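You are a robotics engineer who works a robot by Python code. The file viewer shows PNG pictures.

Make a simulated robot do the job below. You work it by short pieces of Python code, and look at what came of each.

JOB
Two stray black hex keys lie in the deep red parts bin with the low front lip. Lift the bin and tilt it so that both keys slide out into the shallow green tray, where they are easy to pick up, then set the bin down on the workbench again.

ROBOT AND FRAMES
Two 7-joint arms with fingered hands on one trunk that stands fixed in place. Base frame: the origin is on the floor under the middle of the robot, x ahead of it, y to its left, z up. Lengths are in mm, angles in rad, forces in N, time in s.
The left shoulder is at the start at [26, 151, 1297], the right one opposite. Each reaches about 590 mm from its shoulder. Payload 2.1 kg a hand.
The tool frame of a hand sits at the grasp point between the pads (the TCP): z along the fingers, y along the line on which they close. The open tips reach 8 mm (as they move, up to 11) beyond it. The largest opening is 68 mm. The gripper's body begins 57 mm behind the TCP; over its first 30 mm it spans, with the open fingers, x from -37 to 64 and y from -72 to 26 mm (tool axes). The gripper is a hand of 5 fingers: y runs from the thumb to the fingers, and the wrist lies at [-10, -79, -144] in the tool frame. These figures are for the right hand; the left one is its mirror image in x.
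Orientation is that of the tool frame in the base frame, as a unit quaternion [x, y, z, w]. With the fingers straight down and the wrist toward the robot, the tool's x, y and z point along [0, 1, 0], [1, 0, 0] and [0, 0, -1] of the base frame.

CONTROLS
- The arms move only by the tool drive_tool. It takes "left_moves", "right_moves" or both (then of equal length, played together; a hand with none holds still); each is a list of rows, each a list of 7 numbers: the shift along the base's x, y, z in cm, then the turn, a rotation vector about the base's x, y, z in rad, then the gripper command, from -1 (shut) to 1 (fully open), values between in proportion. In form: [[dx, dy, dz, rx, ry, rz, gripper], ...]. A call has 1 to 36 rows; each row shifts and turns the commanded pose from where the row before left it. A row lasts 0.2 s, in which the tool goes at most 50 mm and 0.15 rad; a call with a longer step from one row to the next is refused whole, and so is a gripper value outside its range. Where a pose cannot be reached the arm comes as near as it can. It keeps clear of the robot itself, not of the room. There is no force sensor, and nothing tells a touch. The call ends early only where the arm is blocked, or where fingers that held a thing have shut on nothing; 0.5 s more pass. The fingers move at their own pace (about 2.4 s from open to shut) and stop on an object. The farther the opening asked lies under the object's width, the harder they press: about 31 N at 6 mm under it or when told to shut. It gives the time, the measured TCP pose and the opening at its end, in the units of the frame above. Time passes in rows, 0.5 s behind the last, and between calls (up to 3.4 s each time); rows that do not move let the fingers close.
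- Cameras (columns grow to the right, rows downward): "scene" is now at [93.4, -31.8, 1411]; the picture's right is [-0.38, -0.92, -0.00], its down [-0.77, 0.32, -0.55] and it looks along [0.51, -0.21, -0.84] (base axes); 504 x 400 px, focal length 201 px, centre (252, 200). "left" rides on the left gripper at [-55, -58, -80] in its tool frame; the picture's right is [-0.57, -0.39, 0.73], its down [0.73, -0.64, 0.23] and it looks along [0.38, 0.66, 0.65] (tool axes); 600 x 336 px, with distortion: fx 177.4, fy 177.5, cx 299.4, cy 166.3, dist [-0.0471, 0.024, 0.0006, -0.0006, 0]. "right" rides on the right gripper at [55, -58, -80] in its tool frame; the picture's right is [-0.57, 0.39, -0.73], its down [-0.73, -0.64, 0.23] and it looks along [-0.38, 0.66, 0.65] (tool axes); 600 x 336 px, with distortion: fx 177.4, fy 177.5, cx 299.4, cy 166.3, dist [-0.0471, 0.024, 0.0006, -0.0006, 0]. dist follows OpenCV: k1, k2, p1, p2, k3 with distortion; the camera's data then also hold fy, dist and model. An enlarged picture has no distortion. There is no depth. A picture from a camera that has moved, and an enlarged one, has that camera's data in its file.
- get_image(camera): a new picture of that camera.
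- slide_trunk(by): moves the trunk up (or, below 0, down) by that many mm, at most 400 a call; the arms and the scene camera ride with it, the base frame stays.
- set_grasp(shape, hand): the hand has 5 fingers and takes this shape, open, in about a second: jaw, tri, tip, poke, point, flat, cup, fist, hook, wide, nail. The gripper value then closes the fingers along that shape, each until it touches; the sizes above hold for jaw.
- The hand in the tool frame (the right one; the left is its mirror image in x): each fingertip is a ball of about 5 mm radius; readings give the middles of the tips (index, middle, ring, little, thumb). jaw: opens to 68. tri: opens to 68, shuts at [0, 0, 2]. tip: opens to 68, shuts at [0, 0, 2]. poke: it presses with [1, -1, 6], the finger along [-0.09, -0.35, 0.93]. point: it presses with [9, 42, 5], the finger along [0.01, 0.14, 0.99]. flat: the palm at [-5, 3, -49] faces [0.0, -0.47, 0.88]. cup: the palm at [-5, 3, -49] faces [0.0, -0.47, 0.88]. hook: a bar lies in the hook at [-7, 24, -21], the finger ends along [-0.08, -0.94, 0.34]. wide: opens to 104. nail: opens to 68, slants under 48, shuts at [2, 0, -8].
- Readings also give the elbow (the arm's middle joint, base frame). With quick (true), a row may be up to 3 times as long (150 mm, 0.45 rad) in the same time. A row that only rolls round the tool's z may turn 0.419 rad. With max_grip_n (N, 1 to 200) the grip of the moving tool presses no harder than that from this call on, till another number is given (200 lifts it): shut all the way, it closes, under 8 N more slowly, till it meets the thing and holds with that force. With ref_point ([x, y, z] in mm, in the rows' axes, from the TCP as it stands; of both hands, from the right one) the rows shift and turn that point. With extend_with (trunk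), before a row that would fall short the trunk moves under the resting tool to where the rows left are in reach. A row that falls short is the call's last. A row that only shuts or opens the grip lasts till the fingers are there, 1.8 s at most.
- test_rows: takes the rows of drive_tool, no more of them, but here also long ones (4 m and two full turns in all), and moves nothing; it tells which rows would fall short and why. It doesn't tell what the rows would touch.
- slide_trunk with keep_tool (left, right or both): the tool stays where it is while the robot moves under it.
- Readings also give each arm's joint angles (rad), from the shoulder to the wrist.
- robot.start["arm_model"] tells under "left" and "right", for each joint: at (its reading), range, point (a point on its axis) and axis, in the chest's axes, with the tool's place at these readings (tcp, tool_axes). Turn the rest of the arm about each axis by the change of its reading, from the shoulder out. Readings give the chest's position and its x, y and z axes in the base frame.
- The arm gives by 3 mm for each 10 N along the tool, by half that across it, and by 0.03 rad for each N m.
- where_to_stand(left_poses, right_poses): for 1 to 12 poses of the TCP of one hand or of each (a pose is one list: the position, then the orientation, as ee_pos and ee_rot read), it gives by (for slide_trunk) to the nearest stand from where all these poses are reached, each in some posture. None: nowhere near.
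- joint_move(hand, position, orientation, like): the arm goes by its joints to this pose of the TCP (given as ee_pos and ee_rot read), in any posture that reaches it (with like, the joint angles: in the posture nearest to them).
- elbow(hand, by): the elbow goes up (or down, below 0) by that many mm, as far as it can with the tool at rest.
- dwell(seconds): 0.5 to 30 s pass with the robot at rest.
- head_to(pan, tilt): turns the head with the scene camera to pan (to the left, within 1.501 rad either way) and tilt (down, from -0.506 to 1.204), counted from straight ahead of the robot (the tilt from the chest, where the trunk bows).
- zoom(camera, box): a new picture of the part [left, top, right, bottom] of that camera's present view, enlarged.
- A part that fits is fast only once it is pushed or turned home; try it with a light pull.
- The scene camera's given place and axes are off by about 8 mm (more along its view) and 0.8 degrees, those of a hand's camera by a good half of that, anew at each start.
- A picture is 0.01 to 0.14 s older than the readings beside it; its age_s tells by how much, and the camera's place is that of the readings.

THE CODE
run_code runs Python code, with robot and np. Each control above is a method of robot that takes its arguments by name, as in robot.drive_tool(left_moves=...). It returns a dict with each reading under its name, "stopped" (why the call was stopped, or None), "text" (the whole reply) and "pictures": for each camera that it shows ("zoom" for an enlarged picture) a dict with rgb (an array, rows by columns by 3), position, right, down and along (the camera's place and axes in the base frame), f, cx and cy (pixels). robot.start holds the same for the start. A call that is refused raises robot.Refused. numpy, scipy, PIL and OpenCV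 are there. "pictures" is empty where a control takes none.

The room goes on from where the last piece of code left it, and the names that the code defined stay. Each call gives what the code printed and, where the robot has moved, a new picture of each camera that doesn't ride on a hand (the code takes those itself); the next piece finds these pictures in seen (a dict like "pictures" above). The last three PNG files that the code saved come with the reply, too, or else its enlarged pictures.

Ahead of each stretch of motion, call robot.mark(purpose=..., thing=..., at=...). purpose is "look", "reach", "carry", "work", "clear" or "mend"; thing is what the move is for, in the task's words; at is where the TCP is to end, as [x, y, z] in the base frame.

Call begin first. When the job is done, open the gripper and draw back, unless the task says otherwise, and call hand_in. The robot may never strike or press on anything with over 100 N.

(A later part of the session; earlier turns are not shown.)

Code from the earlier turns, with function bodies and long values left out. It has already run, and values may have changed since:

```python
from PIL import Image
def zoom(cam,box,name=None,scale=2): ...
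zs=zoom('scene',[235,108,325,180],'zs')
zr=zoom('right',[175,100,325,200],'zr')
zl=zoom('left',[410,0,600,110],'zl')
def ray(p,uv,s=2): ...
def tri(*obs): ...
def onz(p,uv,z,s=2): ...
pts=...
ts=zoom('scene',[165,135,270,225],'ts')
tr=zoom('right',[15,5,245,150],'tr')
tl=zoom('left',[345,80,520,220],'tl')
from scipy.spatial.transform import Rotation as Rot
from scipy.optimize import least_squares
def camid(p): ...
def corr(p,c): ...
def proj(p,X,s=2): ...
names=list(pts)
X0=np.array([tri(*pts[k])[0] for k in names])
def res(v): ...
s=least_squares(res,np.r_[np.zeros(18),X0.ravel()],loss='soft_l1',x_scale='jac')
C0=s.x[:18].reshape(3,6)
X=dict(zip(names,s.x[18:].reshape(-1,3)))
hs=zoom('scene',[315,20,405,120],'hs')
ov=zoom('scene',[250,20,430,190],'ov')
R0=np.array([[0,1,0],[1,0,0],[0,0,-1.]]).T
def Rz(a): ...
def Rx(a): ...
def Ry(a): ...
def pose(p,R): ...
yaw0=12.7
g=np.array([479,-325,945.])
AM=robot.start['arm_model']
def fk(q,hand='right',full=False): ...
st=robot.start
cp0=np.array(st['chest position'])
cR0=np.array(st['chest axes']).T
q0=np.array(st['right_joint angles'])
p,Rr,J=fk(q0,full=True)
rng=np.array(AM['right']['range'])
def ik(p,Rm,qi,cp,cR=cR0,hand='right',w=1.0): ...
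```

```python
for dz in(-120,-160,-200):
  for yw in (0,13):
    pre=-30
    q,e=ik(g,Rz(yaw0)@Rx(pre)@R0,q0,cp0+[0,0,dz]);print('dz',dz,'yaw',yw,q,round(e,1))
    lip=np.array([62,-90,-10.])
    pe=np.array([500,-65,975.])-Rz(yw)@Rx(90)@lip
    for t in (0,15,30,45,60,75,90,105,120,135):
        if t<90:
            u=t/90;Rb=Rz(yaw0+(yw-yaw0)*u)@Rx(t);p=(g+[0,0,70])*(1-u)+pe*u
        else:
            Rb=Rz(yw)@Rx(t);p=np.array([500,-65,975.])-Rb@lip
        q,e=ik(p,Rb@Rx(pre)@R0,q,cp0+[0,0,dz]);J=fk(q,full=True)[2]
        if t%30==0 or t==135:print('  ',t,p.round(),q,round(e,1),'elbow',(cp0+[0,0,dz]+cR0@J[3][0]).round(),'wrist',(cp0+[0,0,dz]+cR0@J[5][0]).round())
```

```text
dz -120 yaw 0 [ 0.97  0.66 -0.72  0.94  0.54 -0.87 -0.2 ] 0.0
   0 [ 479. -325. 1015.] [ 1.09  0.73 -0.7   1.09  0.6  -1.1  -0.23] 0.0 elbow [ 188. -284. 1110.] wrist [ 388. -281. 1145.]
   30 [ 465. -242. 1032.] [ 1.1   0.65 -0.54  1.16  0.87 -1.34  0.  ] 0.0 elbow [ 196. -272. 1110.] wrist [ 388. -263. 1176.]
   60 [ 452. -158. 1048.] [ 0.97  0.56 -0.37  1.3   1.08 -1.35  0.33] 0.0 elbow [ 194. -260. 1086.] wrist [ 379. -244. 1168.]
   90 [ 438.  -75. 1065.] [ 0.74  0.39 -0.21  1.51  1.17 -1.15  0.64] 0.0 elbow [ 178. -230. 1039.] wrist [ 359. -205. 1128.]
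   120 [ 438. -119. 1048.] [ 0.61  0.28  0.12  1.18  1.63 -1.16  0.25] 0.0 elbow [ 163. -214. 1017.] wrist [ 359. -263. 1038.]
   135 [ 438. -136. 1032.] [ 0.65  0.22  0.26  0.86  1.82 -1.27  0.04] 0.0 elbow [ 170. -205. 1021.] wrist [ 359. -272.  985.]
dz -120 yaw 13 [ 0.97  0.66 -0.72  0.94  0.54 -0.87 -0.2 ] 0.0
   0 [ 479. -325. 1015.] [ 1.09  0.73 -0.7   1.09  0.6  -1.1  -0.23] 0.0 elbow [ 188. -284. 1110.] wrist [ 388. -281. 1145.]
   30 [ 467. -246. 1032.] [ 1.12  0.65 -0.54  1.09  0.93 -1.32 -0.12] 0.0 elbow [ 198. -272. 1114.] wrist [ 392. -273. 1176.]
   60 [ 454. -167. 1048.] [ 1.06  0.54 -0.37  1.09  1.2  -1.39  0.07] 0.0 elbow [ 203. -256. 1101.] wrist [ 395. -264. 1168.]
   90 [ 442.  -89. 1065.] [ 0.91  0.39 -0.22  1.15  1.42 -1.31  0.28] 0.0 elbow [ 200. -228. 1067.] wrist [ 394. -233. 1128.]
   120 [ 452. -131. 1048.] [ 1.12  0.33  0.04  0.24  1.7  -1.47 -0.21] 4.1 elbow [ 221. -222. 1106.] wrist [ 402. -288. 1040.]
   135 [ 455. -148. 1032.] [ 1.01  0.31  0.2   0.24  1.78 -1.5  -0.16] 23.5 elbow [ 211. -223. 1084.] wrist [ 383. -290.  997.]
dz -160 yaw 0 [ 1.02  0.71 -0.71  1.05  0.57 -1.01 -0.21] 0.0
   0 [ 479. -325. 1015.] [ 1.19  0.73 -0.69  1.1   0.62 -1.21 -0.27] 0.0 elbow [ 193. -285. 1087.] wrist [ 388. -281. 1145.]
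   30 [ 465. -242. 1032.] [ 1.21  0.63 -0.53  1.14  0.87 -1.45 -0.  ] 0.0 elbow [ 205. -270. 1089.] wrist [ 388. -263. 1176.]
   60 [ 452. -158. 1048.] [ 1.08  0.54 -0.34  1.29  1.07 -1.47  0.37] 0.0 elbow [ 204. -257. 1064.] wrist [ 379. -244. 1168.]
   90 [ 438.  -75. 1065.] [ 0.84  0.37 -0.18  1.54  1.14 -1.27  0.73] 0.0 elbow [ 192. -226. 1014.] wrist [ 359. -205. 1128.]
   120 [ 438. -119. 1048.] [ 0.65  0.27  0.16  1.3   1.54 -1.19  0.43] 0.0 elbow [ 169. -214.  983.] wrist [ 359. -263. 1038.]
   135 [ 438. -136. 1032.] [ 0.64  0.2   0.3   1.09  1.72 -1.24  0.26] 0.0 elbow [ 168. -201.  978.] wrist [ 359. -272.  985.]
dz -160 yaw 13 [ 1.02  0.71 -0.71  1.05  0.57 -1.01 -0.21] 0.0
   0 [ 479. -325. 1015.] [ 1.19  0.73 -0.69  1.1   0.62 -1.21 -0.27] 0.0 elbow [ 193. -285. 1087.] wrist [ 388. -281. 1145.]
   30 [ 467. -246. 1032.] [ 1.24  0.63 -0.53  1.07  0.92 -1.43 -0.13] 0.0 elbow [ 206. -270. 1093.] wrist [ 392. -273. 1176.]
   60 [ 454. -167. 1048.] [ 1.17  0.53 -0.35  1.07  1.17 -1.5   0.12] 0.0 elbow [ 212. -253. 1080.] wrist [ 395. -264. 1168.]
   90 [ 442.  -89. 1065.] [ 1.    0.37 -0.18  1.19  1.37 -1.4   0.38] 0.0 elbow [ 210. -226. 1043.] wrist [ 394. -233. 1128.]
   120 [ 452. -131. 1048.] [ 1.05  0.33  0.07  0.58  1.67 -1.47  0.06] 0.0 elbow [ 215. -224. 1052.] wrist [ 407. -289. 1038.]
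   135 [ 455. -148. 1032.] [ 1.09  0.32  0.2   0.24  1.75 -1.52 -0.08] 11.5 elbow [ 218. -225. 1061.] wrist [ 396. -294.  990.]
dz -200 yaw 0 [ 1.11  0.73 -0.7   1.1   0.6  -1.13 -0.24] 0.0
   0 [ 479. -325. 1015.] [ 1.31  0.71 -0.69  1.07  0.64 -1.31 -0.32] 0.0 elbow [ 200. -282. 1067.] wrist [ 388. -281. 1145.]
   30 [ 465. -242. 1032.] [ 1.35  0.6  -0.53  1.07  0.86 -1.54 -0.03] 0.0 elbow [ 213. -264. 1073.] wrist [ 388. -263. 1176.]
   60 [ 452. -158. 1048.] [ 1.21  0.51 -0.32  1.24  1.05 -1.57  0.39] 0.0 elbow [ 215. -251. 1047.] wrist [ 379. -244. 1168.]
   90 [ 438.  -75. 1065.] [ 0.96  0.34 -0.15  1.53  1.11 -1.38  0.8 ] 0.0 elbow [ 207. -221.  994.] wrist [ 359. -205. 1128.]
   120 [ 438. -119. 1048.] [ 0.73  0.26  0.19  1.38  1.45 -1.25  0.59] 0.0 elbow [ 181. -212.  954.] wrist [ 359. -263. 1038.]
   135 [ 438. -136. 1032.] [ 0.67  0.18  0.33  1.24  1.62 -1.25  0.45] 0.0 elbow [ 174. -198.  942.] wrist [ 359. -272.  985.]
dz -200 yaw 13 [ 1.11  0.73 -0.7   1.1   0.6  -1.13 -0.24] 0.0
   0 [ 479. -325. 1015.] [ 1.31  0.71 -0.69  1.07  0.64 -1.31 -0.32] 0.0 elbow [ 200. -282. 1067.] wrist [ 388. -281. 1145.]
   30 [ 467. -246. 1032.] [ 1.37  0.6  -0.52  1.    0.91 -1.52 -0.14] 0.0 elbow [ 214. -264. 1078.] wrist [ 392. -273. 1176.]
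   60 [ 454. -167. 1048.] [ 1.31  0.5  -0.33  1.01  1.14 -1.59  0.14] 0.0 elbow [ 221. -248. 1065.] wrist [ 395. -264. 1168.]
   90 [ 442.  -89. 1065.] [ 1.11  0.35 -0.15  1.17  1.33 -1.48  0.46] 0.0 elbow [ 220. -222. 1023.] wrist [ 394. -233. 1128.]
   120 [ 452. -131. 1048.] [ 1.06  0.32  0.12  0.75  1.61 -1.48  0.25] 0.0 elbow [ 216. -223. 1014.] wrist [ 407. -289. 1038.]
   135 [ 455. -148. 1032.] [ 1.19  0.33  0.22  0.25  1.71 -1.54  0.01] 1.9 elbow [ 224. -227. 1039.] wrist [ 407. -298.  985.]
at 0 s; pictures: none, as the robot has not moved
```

```python
def tool(r,h='right'):return np.array(r[h+'_ee_pos']),Rot.from_quat(r[h+'_ee_rot']).as_matrix()
tp,tR=tool(st)
def ontoolx(p,uv,x,tp,tR,s=2):
    o,d=ray(p,uv,s);o=tR.T@(o-tp);d=tR.T@d;return o+d*(x-o[0])/d[0]
for n,uv,x in(('idx tip',(272,520),4),('DIP',(280,482),10),('PIP',(319,411),11),('MCP',(408,262),12),('palm edge1',(440,318),12),('palm edge2',(525,310),12),('thumb tip',(541,718),0),('thumb IP',(530,638),7),('thumb MCP',(578,495),0),('thumb base front',(530,310),5),('thenar front',(514,400),0)):
    print(n,ontoolx(hs,uv,x,tp,tR))
hr=zoom('right',[230,110,480,290],'hr')
ex1=zoom('scene',[180,0,310,70],'ex1')
ex2=zoom('right',[300,0,430,140],'ex2')
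```

```text
idx tip [ 4.   42.99 -2.28]
DIP [ 10.    37.77 -13.33]
PIP [ 11.    32.36 -28.92]
MCP [ 12.    21.76 -57.29]
palm edge1 [ 12.    10.21 -52.92]
palm edge2 [ 12.    -6.77 -60.27]
thumb tip [  0.   -36.27  -2.66]
thumb IP [  7.   -31.71 -17.11]
thumb MCP [  0.   -22.54 -36.13]
thumb base front [  5.    -1.56 -57.32]
thenar front [  0.    -1.44 -42.62]
hr {'position': array([ 262.5, -237. , 1312.1]), 'right': array([ 0.39, -0.57,  0.73]), 'down': array([-0.64, -0.73, -0.23]), 'along': array([ 0.66, -0.38, -0.65]), 'f': 320.6, 'cx': 196.6, 'cy': 104.2, 'age_s': 0.043} (332, 600, 3)
ex1 {'position': array([  93.4,  -31.8, 1411. ]), 'right': array([-0.38, -0.92, -0.  ]), 'down': array([-0.77,  0.32, -0.55]), 'along': array([ 0.51, -0.21, -0.84]), 'f': 780.1, 'cx': 279.1, 'cy': 775.4, 'age_s': 0.039} (400, 504, 3)
ex2 {'position': array([ 262.5, -237. , 1312.1]), 'right': array([ 0.39, -0.57,  0.73]), 'down': array([-0.64, -0.73, -0.23]), 'along': array([ 0.66, -0.38, -0.65]), 'f': 408.4, 'cx': 145.0, 'cy': 392.4, 'age_s': 0.043} (332, 600, 3)
at 0 s; pictures: hr.png, ex1.png, ex2.png
```

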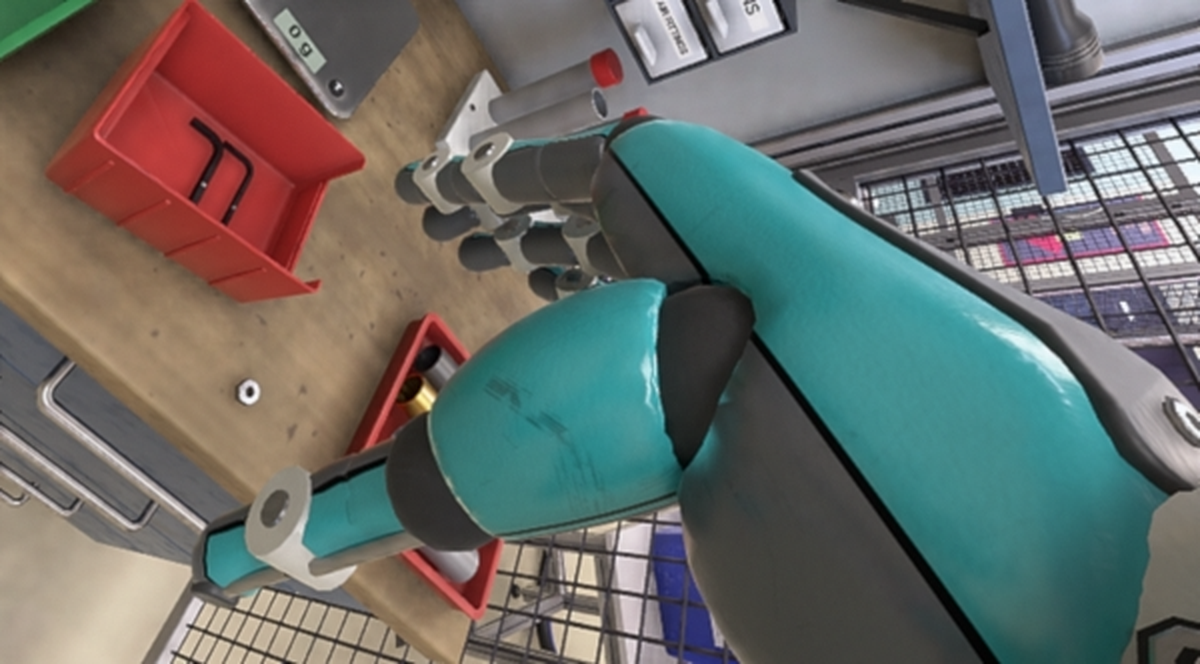

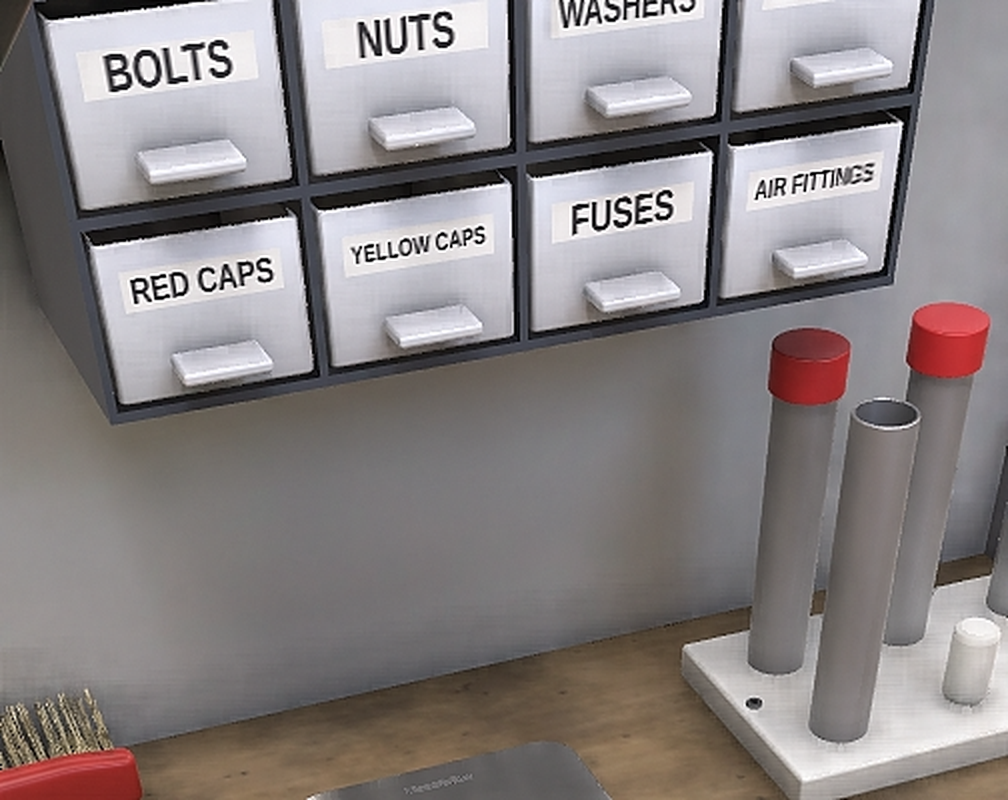

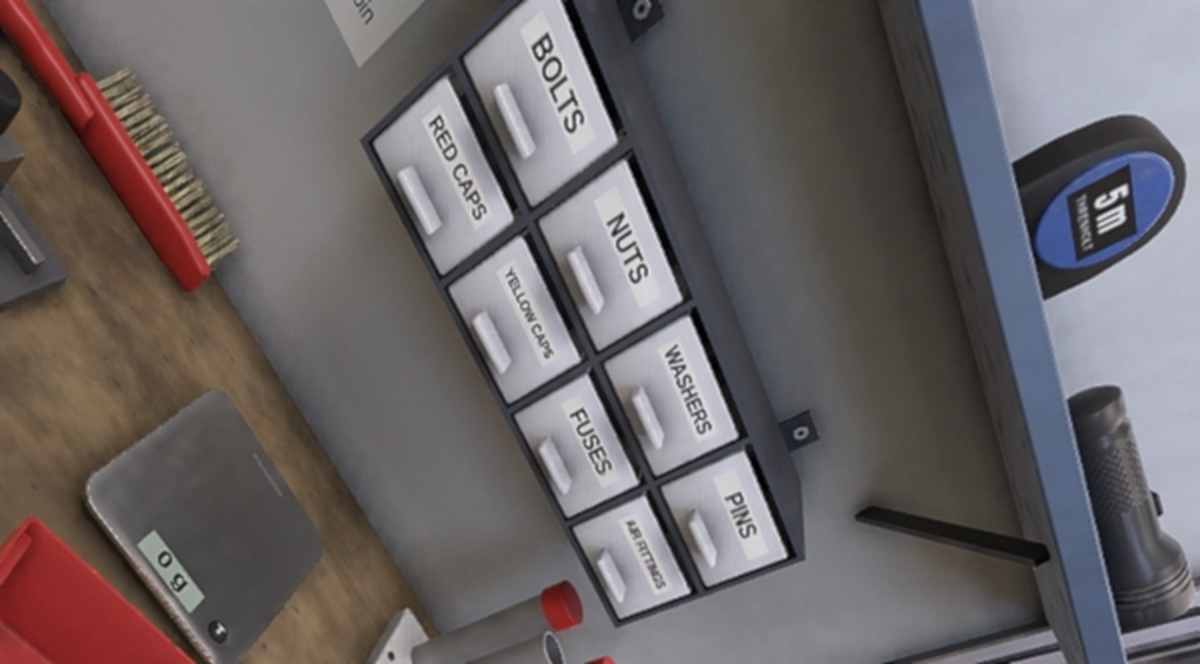

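```python
robot.mark(purpose='reach',thing='deep red parts bin',at=[320,-292,1073])
r=robot.slide_trunk(by=-160);print(r['text'])
S1=robot.get_image(camera='scene')['pictures']['scene']
R1=robot.get_image(camera='right')['pictures']['right']
L1=robot.get_image(camera='left')['pictures']['left']
def save(p,n,s=2):
    im=Image.fromarray(p['rgb']); im.resize((im.width*s,im.height*s),Image.LANCZOS).save(n+'.png')
save(S1,'S1');save(R1,'R1');save(L1,'L1')
print({k:v for k,v in S1.items() if k!='rgb'})
```

```text
time: 2.5
left_ee_pos: [375.9, 3.0, 1113.2]
left_ee_rot: [0.707, 0.708, 0.001, -0.001]
left_grip_width: 67.4
left_shape: jaw
left_fingertips: [[-3.8, 37.4, 2.6], [6.8, 38.9, 2.5], [17.6, 39.5, 0.0], [27.3, 37.7, -11.8], [-0.4, -38.6, 1.1]]
left_joint angles: [1.58, 0.199, -0.923, 1.71, 0.862, -2.025, 1.101]
left_elbow: [254.7, 175.7, 1137.6]
right_ee_pos: [320.6, -291.2, 1071.8]
right_ee_rot: [0.707, 0.707, 0.0, -0.002]
right_grip_width: 67.6
right_shape: jaw
right_fingertips: [[4.2, 37.9, 2.4], [-6.9, 39.2, 3.0], [-17.8, 39.2, -0.1], [-28.1, 36.9, -12.2], [0.3, -39.3, 0.5]]
right_joint angles: [0.515, 1.485, 0.002, 2.044, 1.401, -1.428, 0.476]
right_elbow: [67.1, -368.3, 1135.0]
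trunk travel left (down, up): [-376.0, 527.0]
chest position: [20.3, -2.2, 1140.3]
chest axes: [[0.9971, 0.0001, -0.0758], [0.0, 1.0, 0.0018], [0.0758, -0.0018, 0.9971]]
head pan, tilt: [-0.394, 0.984]
{'position': array([ 107.5,  -31.6, 1250.7]), 'right': array([-0.38, -0.92, -0.  ]), 'down': array([-0.77,  0.32, -0.55]), 'along': array([ 0.51, -0.21, -0.84]), 'f': 201.2, 'cx': 252.0, 'cy': 200.0, 'age_s': 0.036}
at 2 s; pictures: scene, S1.png, R1.png, L1.png
```

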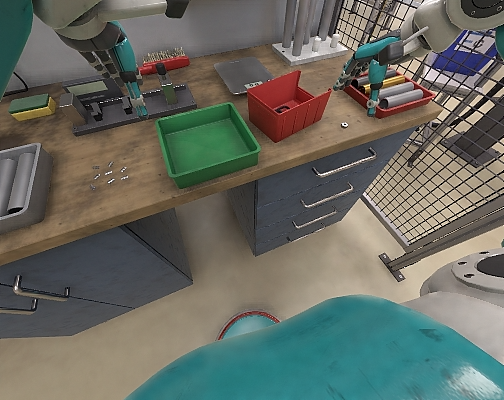

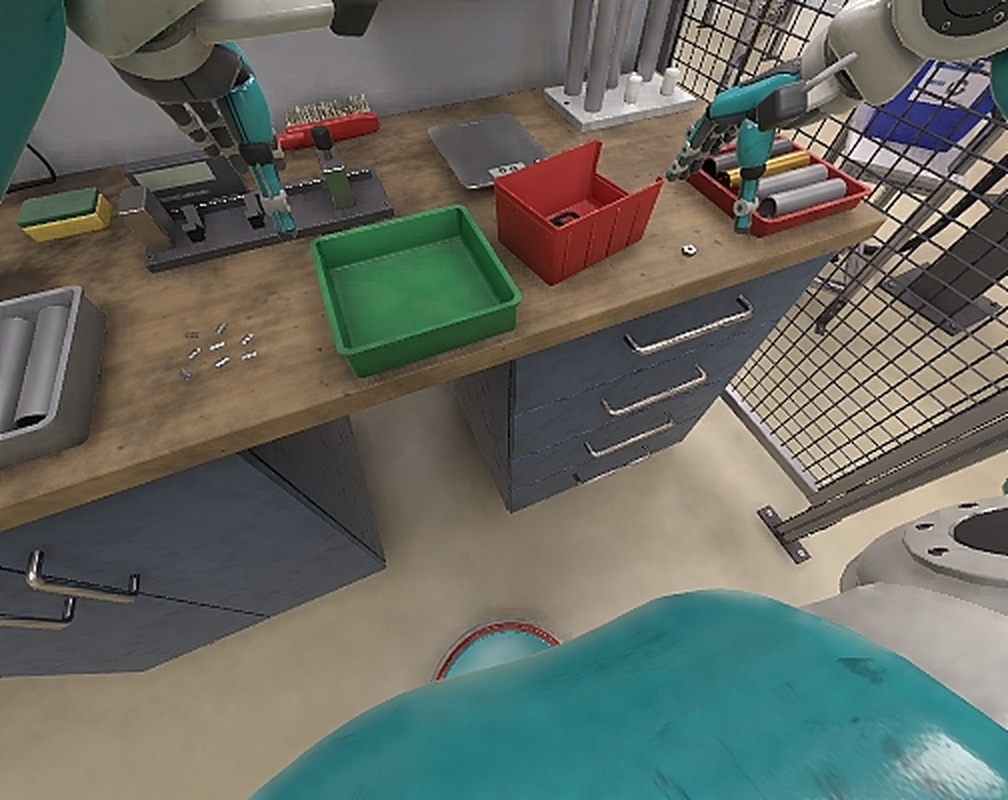

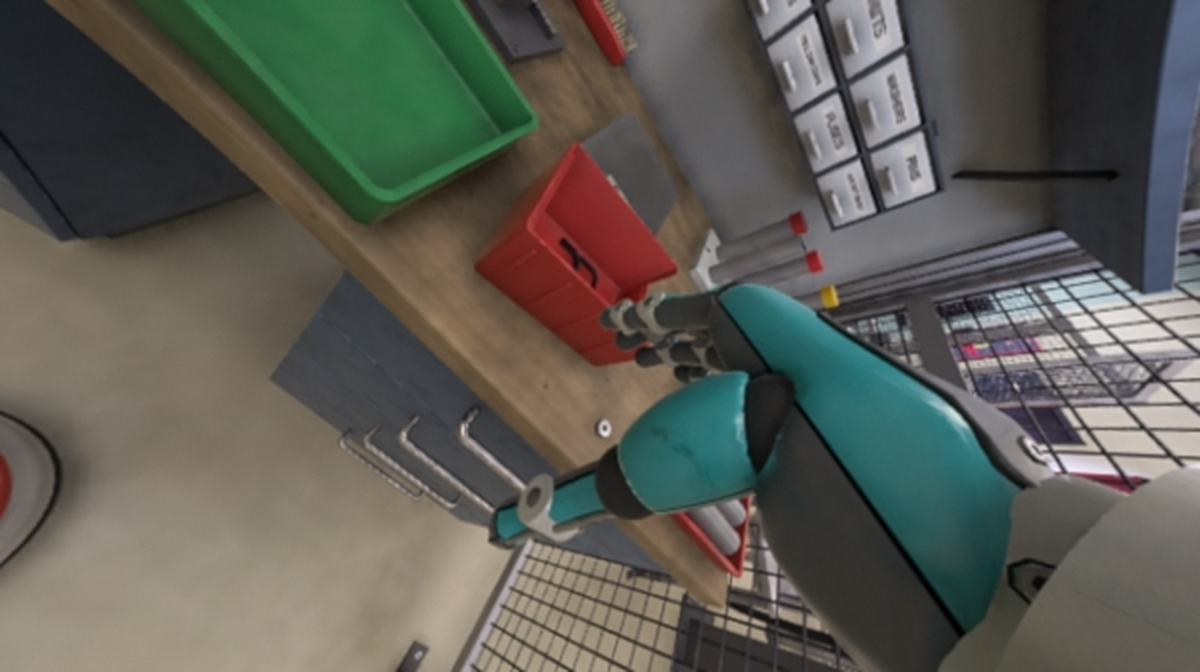

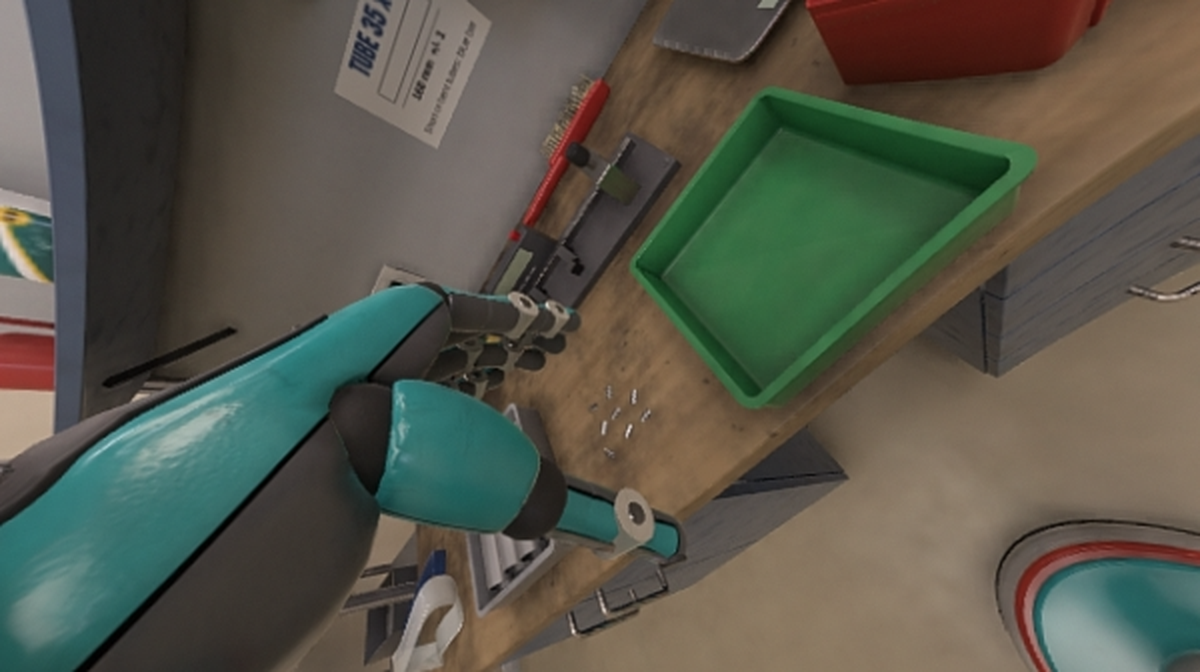

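```python
r1=r
zs1=zoom('scene',[240,62,355,150],'zs1')
zr1=zoom('right',[225,62,365,225],'zr1')
ts1=zoom('scene',[148,92,268,195],'ts1')
```

```text
zs1 {'position': array([ 107.5,  -31.6, 1250.7]), 'right': array([-0.38, -0.92, -0.  ]), 'down': array([-0.77,  0.32, -0.55]), 'along': array([ 0.51, -0.21, -0.84]), 'f': 881.9, 'cx': 52.6, 'cy': 612.0, 'age_s': 0.036} (400, 504, 3)
zr1 {'position': array([ 262.7, -236. , 1153. ]), 'right': array([ 0.39, -0.57,  0.73]), 'down': array([-0.64, -0.73, -0.23]), 'along': array([ 0.66, -0.38, -0.65]), 'f': 355.7, 'cx': 308.8, 'cy': 212.9, 'age_s': 0.039} (332, 600, 3)
ts1 {'position': array([ 107.5,  -31.6, 1250.7]), 'right': array([-0.38, -0.92, -0.  ]), 'down': array([-0.77,  0.32, -0.55]), 'along': array([ 0.51, -0.21, -0.84]), 'f': 781.5, 'cx': 422.9, 'cy': 419.4, 'age_s': 0.036} (400, 504, 3)
at 2 s; pictures: zs1.png, zr1.png, ts1.png
```

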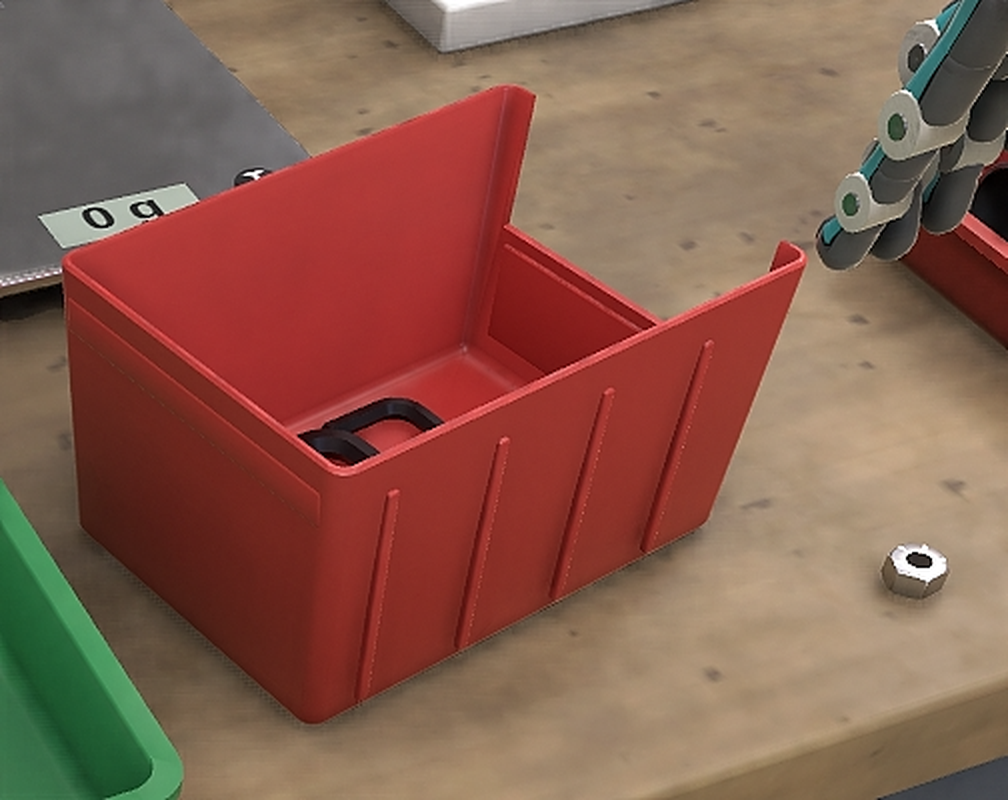

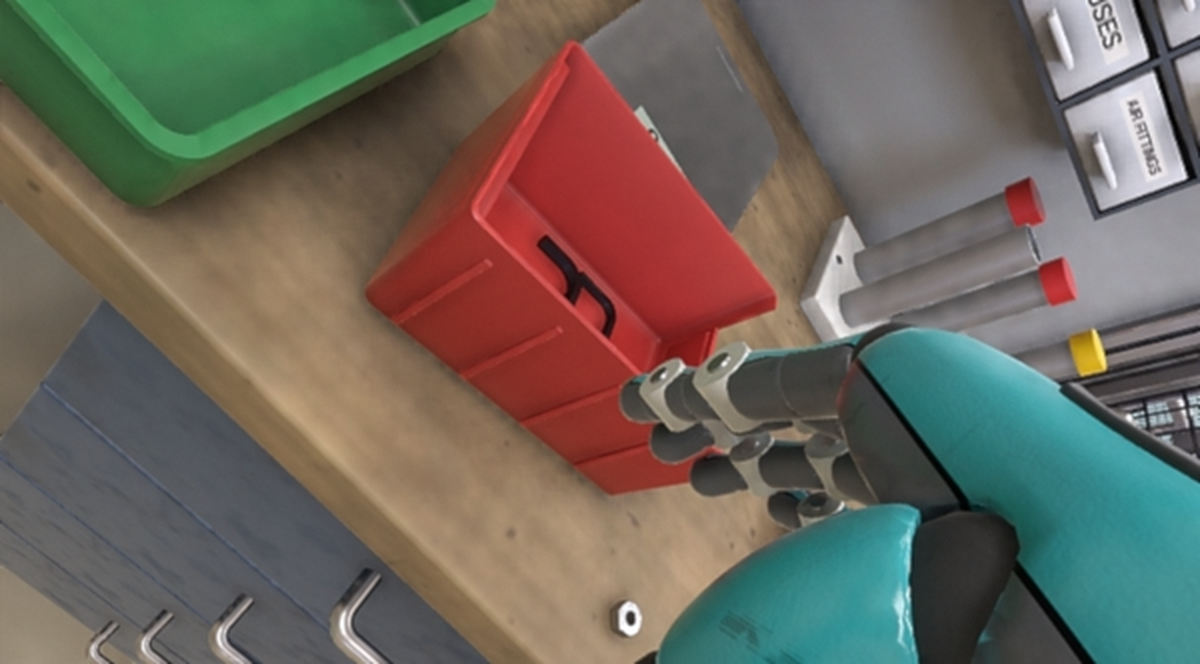

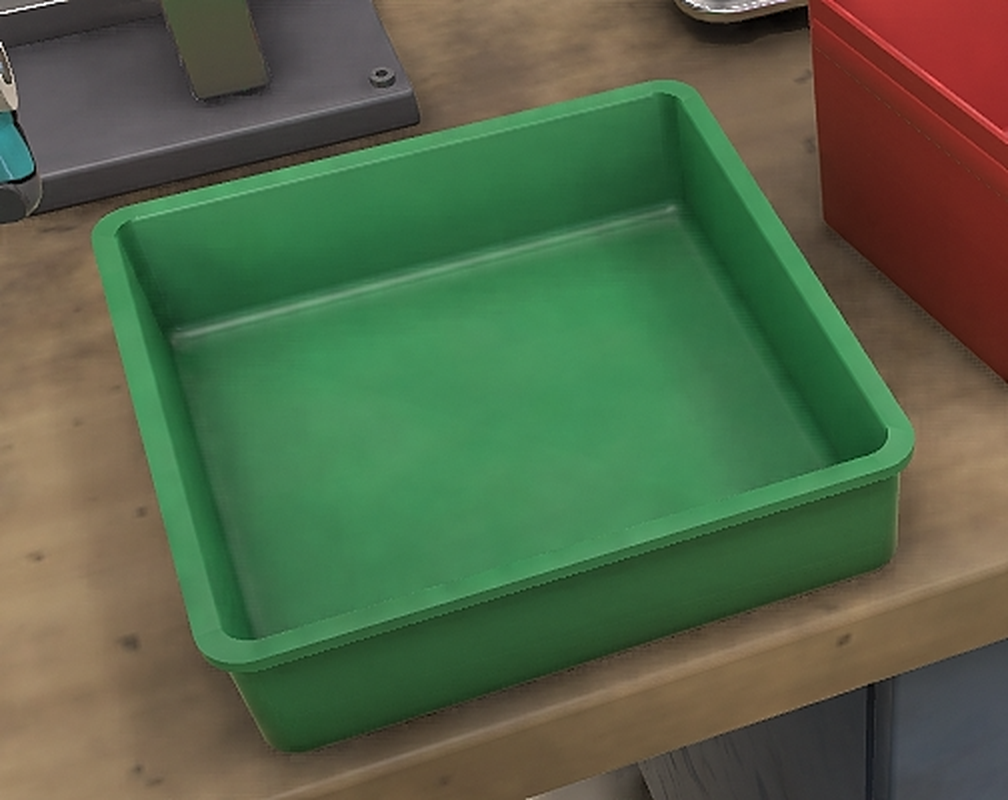

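```python
add={'A':[(zs1,(66,261)),(zr1,(571,43))],'B':[(zs1,(341,472)),(zr1,(474,212))],'C':[(zs1,(511,86)),(zr1,(776,296))],'D':[(zs1,(803,258))],
'B0':[(zs1,(312,723)),(zr1,(366,292))],'lipfar':[(zs1,(507,225)),(zr1,(716,329))],'floorC':[(zs1,(466,350))],
'rib1top':[(zs1,(393,491)),(zr1,(490,262))],'rib2top':[(zs1,(504,438)),(zr1,(560,330))],'rib3top':[(zs1,(609,389))],
'rib1bot':[(zs1,(361,700)),(zr1,(396,321))],'rib2bot':[(zs1,(461,648)),(zr1,(463,376))],'rib3bot':[(zs1,(556,599)),(zr1,(523,424))],
'tFL':[(ts1,(122,225))],'tFR':[(ts1,(673,95))],'tNR':[(ts1,(885,444)),(zr1,(178,132))],'tNL':[(ts1,(232,637))],'screw':[(ts1,(382,75))],'fFL':[(ts1,(174,337))],'fFR':[(ts1,(677,208))],'edge':[(ts1,(843,639)),(zr1,(34,186))]}
for k,v in add.items():pts[k]=pts[k]+v
pts['spot']=[(ts,(162,624)),(tl,(381,567)),(ts1,(129,642))]
pts['rib4top']=[(zs,(770,408)),(zr,(696,551)),(zs1,(708,342))]
pts['nut']=[(zs1,(918,559)),(zr1,(629,618)),(ov,(431,663)),(hr,(250,391))]
pts['sp2']=[(zs1,(712,674)),(zr1,(511,534)),(zs,(786,714))]
pts['hole']=[(ov,(208,333)),(zr1,(839,260)),(zr,(1073,258)),(ex1,(754,704))]
pts['cabR']=[(ex1,(892,283)),(ex2,(617,628)),(zr1,(1095,220))]
pts['cabL']=[(ex1,(112,423)),(ex2,(361,139))]
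def BA(pts,groups):
    names=list(pts);X0=np.array([tri(*pts[k])[0] for k in names])
    def res(v,show=False):
        C=v[:18].reshape(3,6);X=dict(zip(names,v[18:].reshape(-1,3)));r=[];cache={}
        for i,(sp,sr) in enumerate(((6,.009),(3,.005),(3,.005))): r+=list(C[i,:3]/sp)+list(C[i,3:]/sr)
        for k in names:
            w=4 if k in('A','B','C','D','B0','tFL','tFR','tNR','tNL','fFL','fFR','floorC') else 2
            es=[]
            for p,uv in pts[k]:
                if id(p) not in cache:cache[id(p)]=corr(p,C[p['cam']])
                e=proj(cache[id(p)],X[k])-uv;r+=list(e/w);es.append(np.linalg.norm(e))
            if show:print(k,X[k].round(1),np.round(es,1))
        for g_ in groups:
            zz=np.array([X[k][2] for k in g_]);r+=list((zz-zz.mean())/.5)
        return np.array(r)
    s=least_squares(res,np.r_[np.zeros(18),X0.ravel()],loss='soft_l1',x_scale='jac')
    res(s.x,True);C=s.x[:18].reshape(3,6);print(C[:,:3],np.degrees(C[:,3:]),s.cost)
    return C,dict(zip(names,s.x[18:].reshape(-1,3)))
def corr(p,c):
    q=dict(p);A=np.array([p['right'],p['down'],p['along']]).T
    q['position']=p['position']+A@c[:3];A=A@Rot.from_rotvec(c[3:]).as_matrix()
    q['right'],q['down'],q['along']=A.T
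    return q
for p in(zs,ts,zs1,ts1,ov,ex1,hs):p['cam']=0
for p in(zr,tr,zr1,hr,ex2):p['cam']=1
for p in(zl,tl):p['cam']=2
groups=(('A','B','C','D'),('tFL','tFR','tNR','tNL'),('rib1top','rib2top','rib3top','rib4top'),('rib1bot','rib2bot','rib3bot'),('spot','sp2'))
C1,X=BA(pts,groups)
```

```text
A [ 582.2 -219.3  970.1] [1.8 0.7 2.3 0.9 3.5]
B [ 460.4 -246.6  970.2] [0.9 3.7 1.7 1.5 0.5]
C [ 621.6 -390.7  970.2] [1.2 1.3 0.7 1.2]
D [ 499.5 -418.2  970.1] [0.8 1.5 1.2]
B0 [ 463.2 -248.9  884.7] [1.  2.7 1.2 2.4 3.5]
lipfar [ 611.  -391.9  930.9] [0.5 1.1 0.5 2.3]
T [ 721.4 -353.6  902.9] [0.8 0.3 1.1]
k8 [ 542.1 -326.8  892.9] [0.9 0.7 0.4]
k6 [ 549.4 -356.5  891.6] [0.4 0.4 0.2]
floorC [ 614.7 -386.5  886.2] [0.4 1.1 0.9 0.8]
rib1top [ 462.3 -265.1  958.8] [1.5 0.9 1.3 0.4 0.9]
rib2top [ 470.9 -304.   958.9] [0.6 1.7 1.  0.8 1.8]
rib3top [ 479.8 -343.2  958.9] [2.7 0.2 1.7 0.7]
rib1bot [ 462.1 -264.5  888.2] [0.7 1.2 1.5 1.1 2.2]
rib2bot [ 471.2 -303.8  888.1] [0.5 0.6 2.6 1.5 0.9]
rib3bot [ 480.  -342.9  888.1] [0.6 1.1 1.8 1.5 1. ]
tFL [602.4  14.6 931.6] [0.5 2.1 0.2 2. ]
tFR [ 601.8 -174.2  931.5] [0.6 0.6 0.6 1.3]
tNR [ 415.2 -173.5  931.4] [2.4 0.7 2.  2.6 0.9]
tNL [415.2  14.6 931.5] [1.3 1.1 1.8 2. ]
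screw [707.5 -89.1 900.4] [0.5 0.8 0.2 0.7]
fFL [601.2  12.9 887.9] [0.9 1.8 2.7 1.8]
fFR [ 601.4 -171.4  887.6] [0.5 0.8 1. ]
edge [ 398.2 -153.2  871.1] [0.8 1.2 0.5 0.5 1.3]
spot [474.8  51.5 880.9] [0.4 0.3 0.2]
rib4top [ 488.5 -381.6  958.9] [0.9 1.1 0.4]
nut [ 449.9 -459.   889.7] [0.5 2.4 0.5 0.7]
sp2 [ 437.  -375.7  880.9] [0.5 1.7 0.6]
hole [ 903.1 -501.   899.6] [0.2 0.9 0.4 0.8]
cabR [ 903.5 -555.  1098.5] [0.6 0.6 1.4]
cabL [ 896.3 -157.4 1101.1] [0.1 0.1]
[[-0.45  3.55 -1.29]
 [ 2.98 -0.39 -3.4 ]
 [ 2.35 -0.3   4.37]] [[-0.55  0.17  0.31]
 [-0.27 -0.29  0.16]
 [-0.23  0.09 -0.44]] 18.55835528611285
at 2 s; pictures: none, as the robot has not moved
```

```python
from scipy.spatial.transform import Slerp
def rows_from(poses,grips):
    out=[]
    for (p0,Ra),(p1,Rb),gv in zip(poses[:-1],poses[1:],grips):
        out.append([float(x) for x in np.r_[(p1-p0)/10,Rot.from_matrix(Rb@Ra.T).as_rotvec(),gv]])
    return out
def ease(n):
    u=np.linspace(0,1,n+1);return 0.35*u+0.65*(3*u**2-2*u**3)
def line(p0,Ra,p1,Rb,n):
    sl=Slerp([0,1],Rot.from_matrix([Ra,Rb]))
    return [(p0+(np.array(p1)-p0)*u,sl(min(u,1)).as_matrix()) for u in ease(n)]
yaw0=12.7
Rg=Rz(yaw0)@Rx(-30)@R0
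g=np.array([479.1,-328.9,936.])
pg=g-Rg[:,2]*70
print(pg)
tp,tR=tool(r1);lp,lR=tool(r1,'left')
n=9
rr=rows_from(line(tp,tR,pg,Rg,n),np.linspace(1,0.0,n+1)[1:])
ll=rows_from(line(lp,lR,[350,120,1090],lR,n),[1]*n)
print(robot.test_rows(right_moves=rr,left_moves=ll)['text'])
```

```text
[ 471.41 -294.76  996.62]
every row is in reach
left fingertips at the last pose, as now bent (base frame): [[387.0, 117.0, 1088.0], [388.0, 128.0, 1087.0], [388.0, 139.0, 1090.0], [386.0, 149.0, 1102.0], [310.0, 121.0, 1089.0]]
right fingertips at the last pose, as now bent (base frame): [[505.0, -284.0, 993.0], [508.0, -293.0, 998.0], [510.0, -301.0, 1006.0], [509.0, -304.0, 1021.0], [431.0, -304.0, 996.0]]
at 2 s; pictures: scene
```

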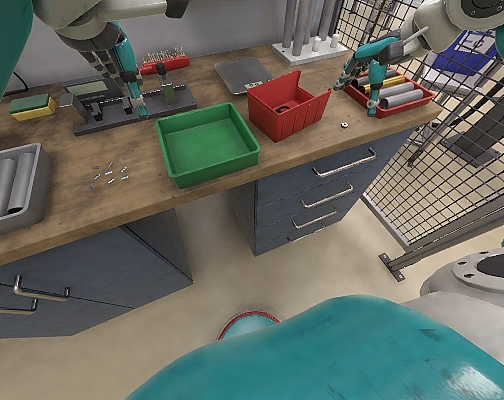

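```python
robot.mark(purpose='reach',thing='deep red parts bin',at=[float(x) for x in pg])
r2=robot.drive_tool(right_moves=rr,left_moves=ll);print(r2['text'])
R2=robot.get_image(camera='right')['pictures']['right'];save(R2,'R2')
zs2=zoom('scene',[240,40,355,150],'zs2');zs2['cam']=0
zr2=zoom('right',[150,70,420,290],'zr2');zr2['cam']=1
```

```text
time: 5.3
left_ee_pos: [349.0, 122.3, 1089.7]
left_ee_rot: [0.707, 0.708, 0.001, -0.002]
left_grip_width: 67.4
left_shape: jaw
left_fingertips: [[-3.8, 37.4, 2.6], [6.8, 38.9, 2.5], [17.6, 39.5, 0.0], [27.3, 37.7, -11.8], [-0.4, -38.6, 1.1]]
left_joint angles: [1.623, 0.853, -1.052, 2.121, 1.199, -1.772, 1.115]
left_elbow: [197.0, 299.1, 1144.8]
right_ee_pos: [468.2, -294.6, 997.1]
right_ee_rot: [0.602, 0.755, -0.162, 0.203]
right_grip_width: 34.0
right_shape: jaw
right_fingertips: [[4.3, 21.6, 3.5], [-7.0, 22.2, 2.2], [-18.2, 22.4, -0.2], [-27.8, 23.5, -7.9], [0.0, -21.7, 2.3]]
right_joint angles: [1.098, 0.822, -0.717, 1.435, 0.595, -1.299, -0.051]
right_elbow: [180.2, -296.8, 1069.3]
left joints allow a turn about the tool's z of: [2.967, -2.443]
right joints allow a turn about the tool's z of: [1.92, -0.873]
trunk travel left (down, up): [-376.0, 527.0]
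chest position: [21.6, 0.4, 1137.5]
chest axes: [[0.9971, 0.0001, -0.0767], [0.0, 1.0, 0.0004], [0.0767, -0.0004, 0.9971]]
head pan, tilt: [-0.394, 0.984]
zs2 {'position': array([ 108.4,  -30. , 1250.2]), 'right': array([-0.38, -0.92,  0.  ]), 'down': array([-0.77,  0.32, -0.55]), 'along': array([ 0.51, -0.21, -0.84]), 'f': 731.7, 'cx': 86.5, 'cy': 581.8, 'age_s': 0.035} (400, 504, 3)
zr2 {'position': array([ 391.7, -221.2, 1038.4]), 'right': array([ 0.4 , -0.03,  0.91]), 'down': array([-0.46, -0.87,  0.17]), 'along': array([ 0.79, -0.49, -0.37]), 'f': 261.5, 'cx': 321.4, 'cy': 145.4, 'age_s': 0.038} (332, 600, 3)
at 5 s; pictures: scene, R2.png, zs2.png, zr2.png
```

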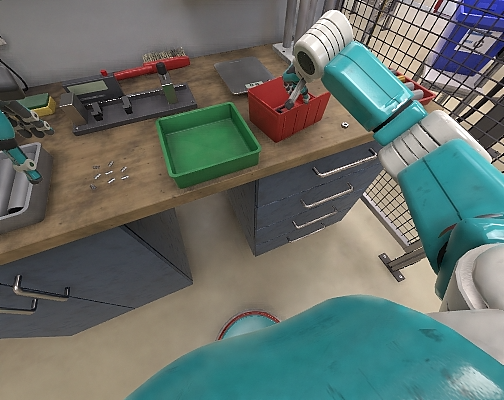

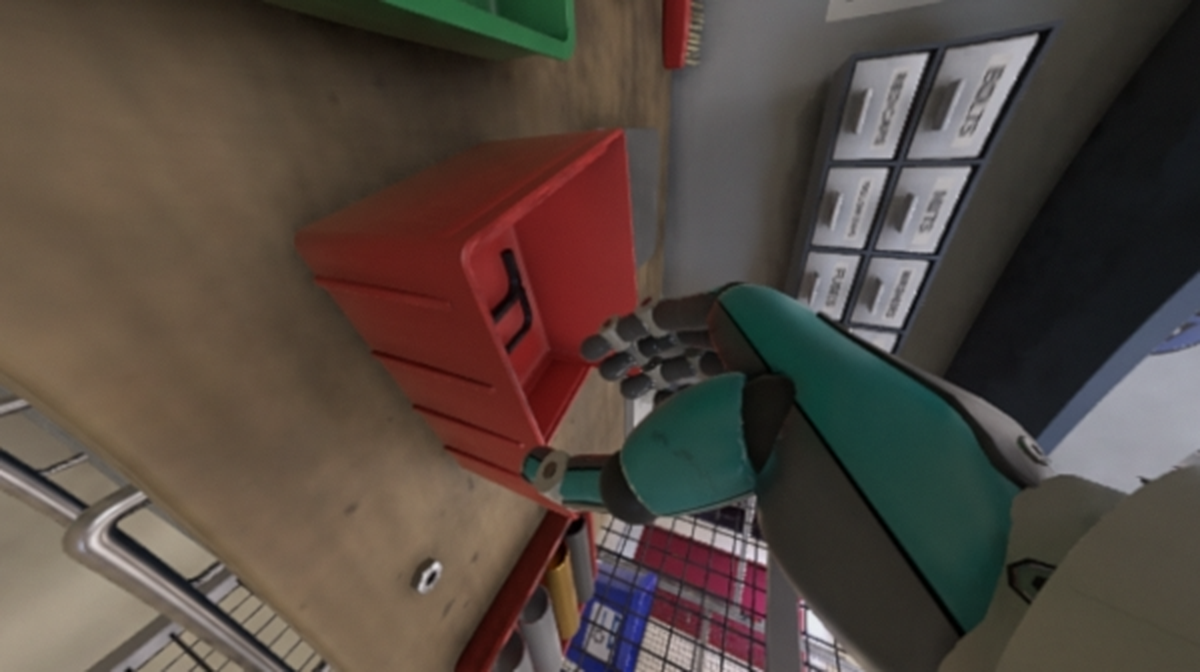

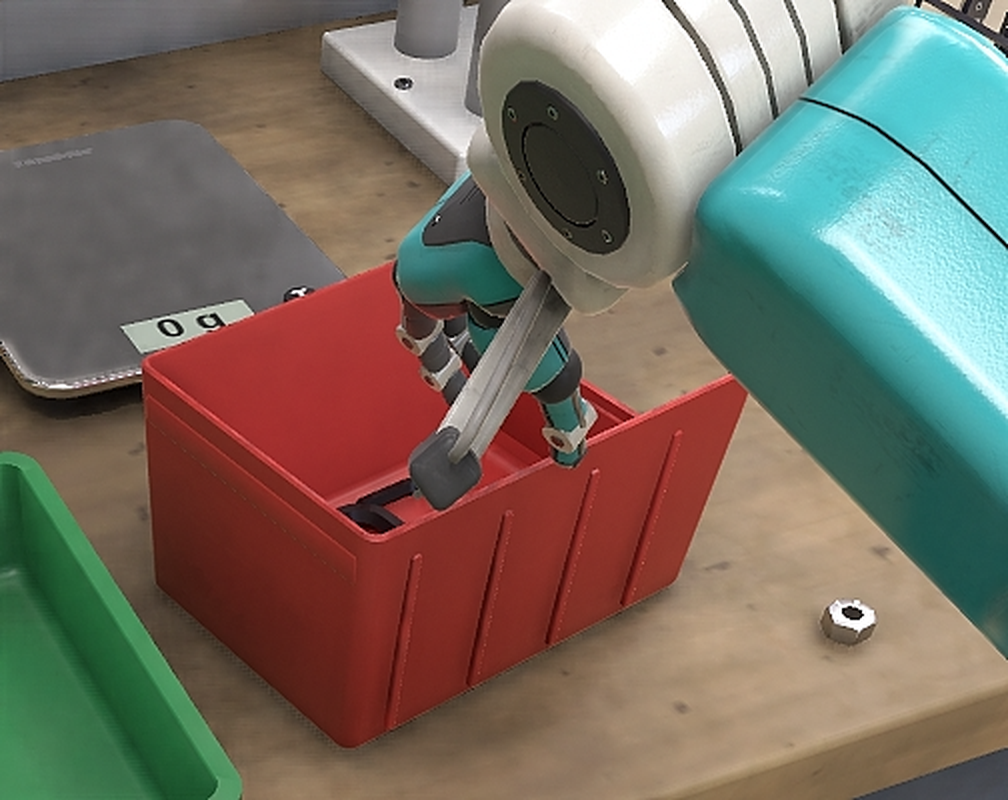

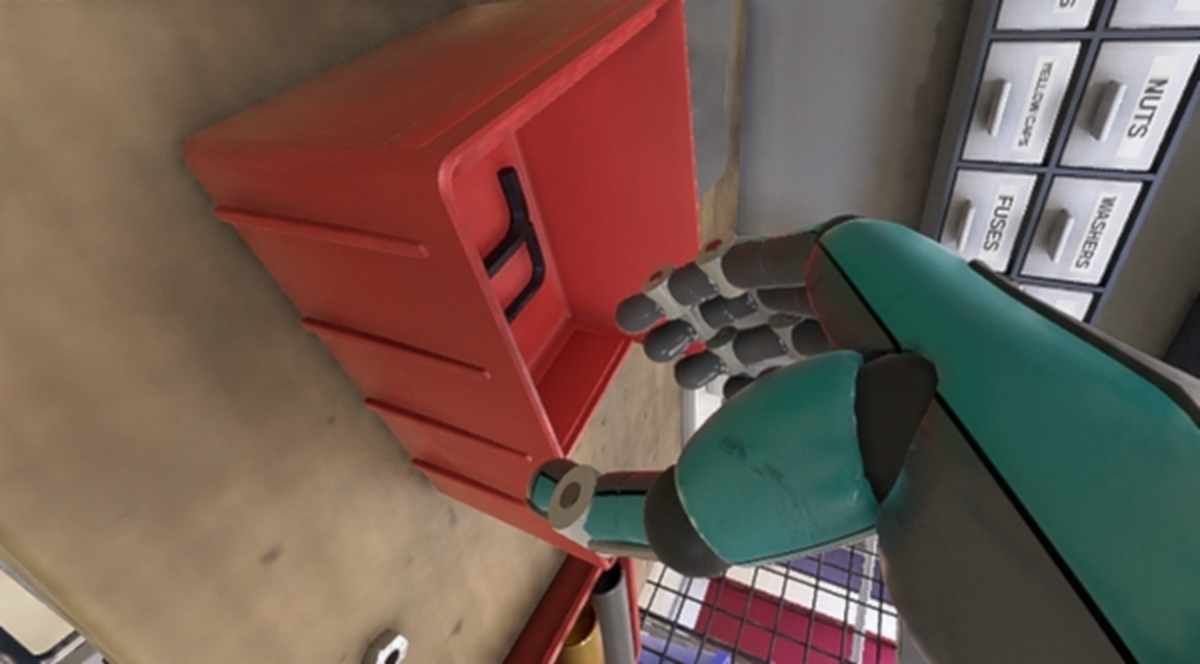

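```python
add={'B':[(zr2,(446,168)),(zs2,(371,541))],'B0':[(zr2,(185,150)),(zs2,(350,747))],'floorC':[(zr2,(571,317))],
'rib1top':[(zr2,(424,251)),(zs2,(416,555))],'rib2top':[(zr2,(488,374)),(zs2,(509,511))],'rib3top':[(zr2,(530,459)),(zs2,(596,470))],
'rib1bot':[(zr2,(216,213))],'rib2bot':[(zr2,(303,322))],'rib3bot':[(zr2,(365,402))],'sp2':[(zr2,(272,553)),(zs2,(681,708))],'hole':[(zs2,(403,84))]}
for k,v in add.items():pts[k]=pts[k]+v
# hand features at start, seen by scene and right cameras
pts['hDIP']=[(hs,(280,482)),(zr,(997,359))]
pts['hPIP']=[(hs,(319,411)),(zr,(1093,338))]
pts['hIP']=[(hs,(530,638)),(hr,(273,508))]
C2,X=BA(pts,groups)
tp,tR=tool(r2)
for p in (zr2,corr(zr2,C2[1])):
    print(proj(p,tp+np.array(r2['right_fingertips'])@tR.T).round())
tp0,tR0=tool(st)
for p in (hs,corr(hs,C2[0])):
    print(proj(p,tp0+np.array(st['right_fingertips'])@tR0.T).round())
for k in('hDIP','hPIP','hIP'):print(k,tR0.T@(X[k]-tp0))
hsC=corr(hs,C2[0]);hrC=corr(hr,C2[1])
for n,a,b in(('MCP seam',(413,288),(606,143)),('thumbMCP',(578,488),(450,485)),('seam at thumb',(560,258),(705,278)),('thenar top',(548,289),(662,283))):
    x,e=tri((hsC,a),(hrC,b));print(n,tR0.T@(x-tp0),e)
for n,uv,x in(('palm edge1',(440,318),10),('palm edge2',(525,310),10),('thenar front',(514,400),7),('thenar front',(520,450),6),('thenar front',(522,340),9)):
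    print(n,ontoolx(hsC,uv,x,tp0,tR0))
```

```text
A [ 581.3 -219.5  969.5] [1.8 0.7 2.5 0.7 3.8]
B [ 460.  -246.6  969.6] [1.  2.7 2.9 2.  2.2 4.6 1.9]
C [ 620.4 -390.6  969.5] [1.3 1.2 0.4 1.6]
D [ 498.6 -418.1  969.5] [0.9 1.2 1.4]
B0 [ 462.5 -249.2  883.8] [1.2 3.  1.2 1.5 3.6 0.5 2.3]
lipfar [ 610.  -392.   930.1] [0.6 0.9 0.6 2.6]
T [ 719.7 -353.5  902.6] [0.9 0.4 1.2]
k8 [ 540.9 -326.8  892.5] [0.9 0.8 0.4]
k6 [ 548.2 -356.4  891.3] [0.3 0.3 0.2]
floorC [ 612.9 -386.1  886.3] [0.3 1.3 0.9 1.1 3. ]
rib1top [ 461.5 -265.1  958.2] [0.9 1.4 1.9 0.6 0.6 1.5 0.7]
rib2top [ 470.2 -304.1  958.3] [0.4 1.9 0.8 0.8 2.6 0.9 0.5]
rib3top [ 478.9 -343.2  958.4] [2.5 0.1 1.8 0.9 0.6 0.2]
rib1bot [ 461.2 -264.6  887.8] [0.5 1.7 1.6 0.7 2.  1.4]
rib2bot [ 470.3 -303.8  887.7] [0.6 1.  2.5 1.3 0.8 0.5]
rib3bot [ 479.1 -342.9  887.7] [0.6 1.3 1.8 1.1 0.7 1. ]
tFL [601.9  14.1 930.8] [0.4 2.2 0.3 2.1]
tFR [ 601.  -174.5  930.8] [0.6 0.7 0.5 1.2]
tNR [ 414.7 -173.7  930.7] [2.4 0.7 1.9 2.1 0.6]
tNL [415.   14.2 930.8] [1.2 0.7 1.7 1.9]
screw [706.6 -89.6 899.7] [0.4 1.1 0.2 0.8]
fFL [600.5  12.4 887.2] [1.  2.  2.9 1.7]
fFR [ 600.5 -171.7  887.1] [0.5 0.7 0.9]
edge [ 397.7 -153.4  870.4] [0.7 1.  0.5 0.9 1.2]
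spot [474.6  51.1 880.1] [0.5 0.1 0.4]
rib4top [ 487.6 -381.5  958.4] [0.7 1.2 0.4]
nut [ 448.9 -458.6  889.3] [0.5 2.9 0.6 0.8]
sp2 [ 436.4 -375.8  880.1] [0.9 2.  0.6 0.3 0.6]
hole [ 898.7 -499.6  900.5] [0.4 1.6 0.6 0.5 0.5]
cabR [ 902.7 -555.5 1097. ] [0.7 0.6 1.4]
cabL [ 895.1 -158.  1100.1] [0.2 0.4]
hDIP [ 353.7 -283.1 1239.7] [0.7 0.4]
hPIP [ 347.8 -281.6 1255.8] [0.2 0.1]
hIP [ 283.9 -286.  1244.1] [0.2 0.1]
[[-0.49  3.38 -0.72]
 [ 2.08  0.48 -2.55]
 [ 2.76 -0.39  5.15]] [[-0.63  0.21  0.34]
 [-0.26 -0.31  0.22]
 [-0.22  0.19 -0.36]] 22.160604356496698
[[638. 314.]
 [669. 344.]
 [700. 373.]
 [746. 391.]
 [566. 483.]]
[[633. 310.]
 [663. 339.]
 [694. 367.]
 [739. 384.]
 [561. 474.]]
[[278. 555.]
 [317. 544.]
 [365. 519.]
 [435. 454.]
 [543. 743.]]
[[271. 515.]
 [310. 504.]
 [358. 478.]
 [428. 412.]
 [536. 701.]]
hDIP [ 8.77 33.66 -7.12]
hPIP [ 10.31  27.69 -23.2 ]
hIP [  5.86 -36.14 -11.33]
MCP seam [ 13.64  11.81 -50.25] [0.08 0.08]
thumbMCP [  1.58 -28.88 -33.16] [0.38 0.38]
seam at thumb [ 14.53 -16.65 -64.75] [0.01 0.01]
thenar top [ 15.87 -17.91 -61.48] [0.31 0.31]
palm edge1 [ 10.     6.91 -46.8 ]
palm edge2 [ 10.   -10.1  -54.36]
thenar front [  7.   -12.72 -41.24]
thenar front [  6.   -17.35 -34.99]
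thenar front [  9.   -11.06 -50.14]
at 5 s; pictures: none, as the robot has not moved
```

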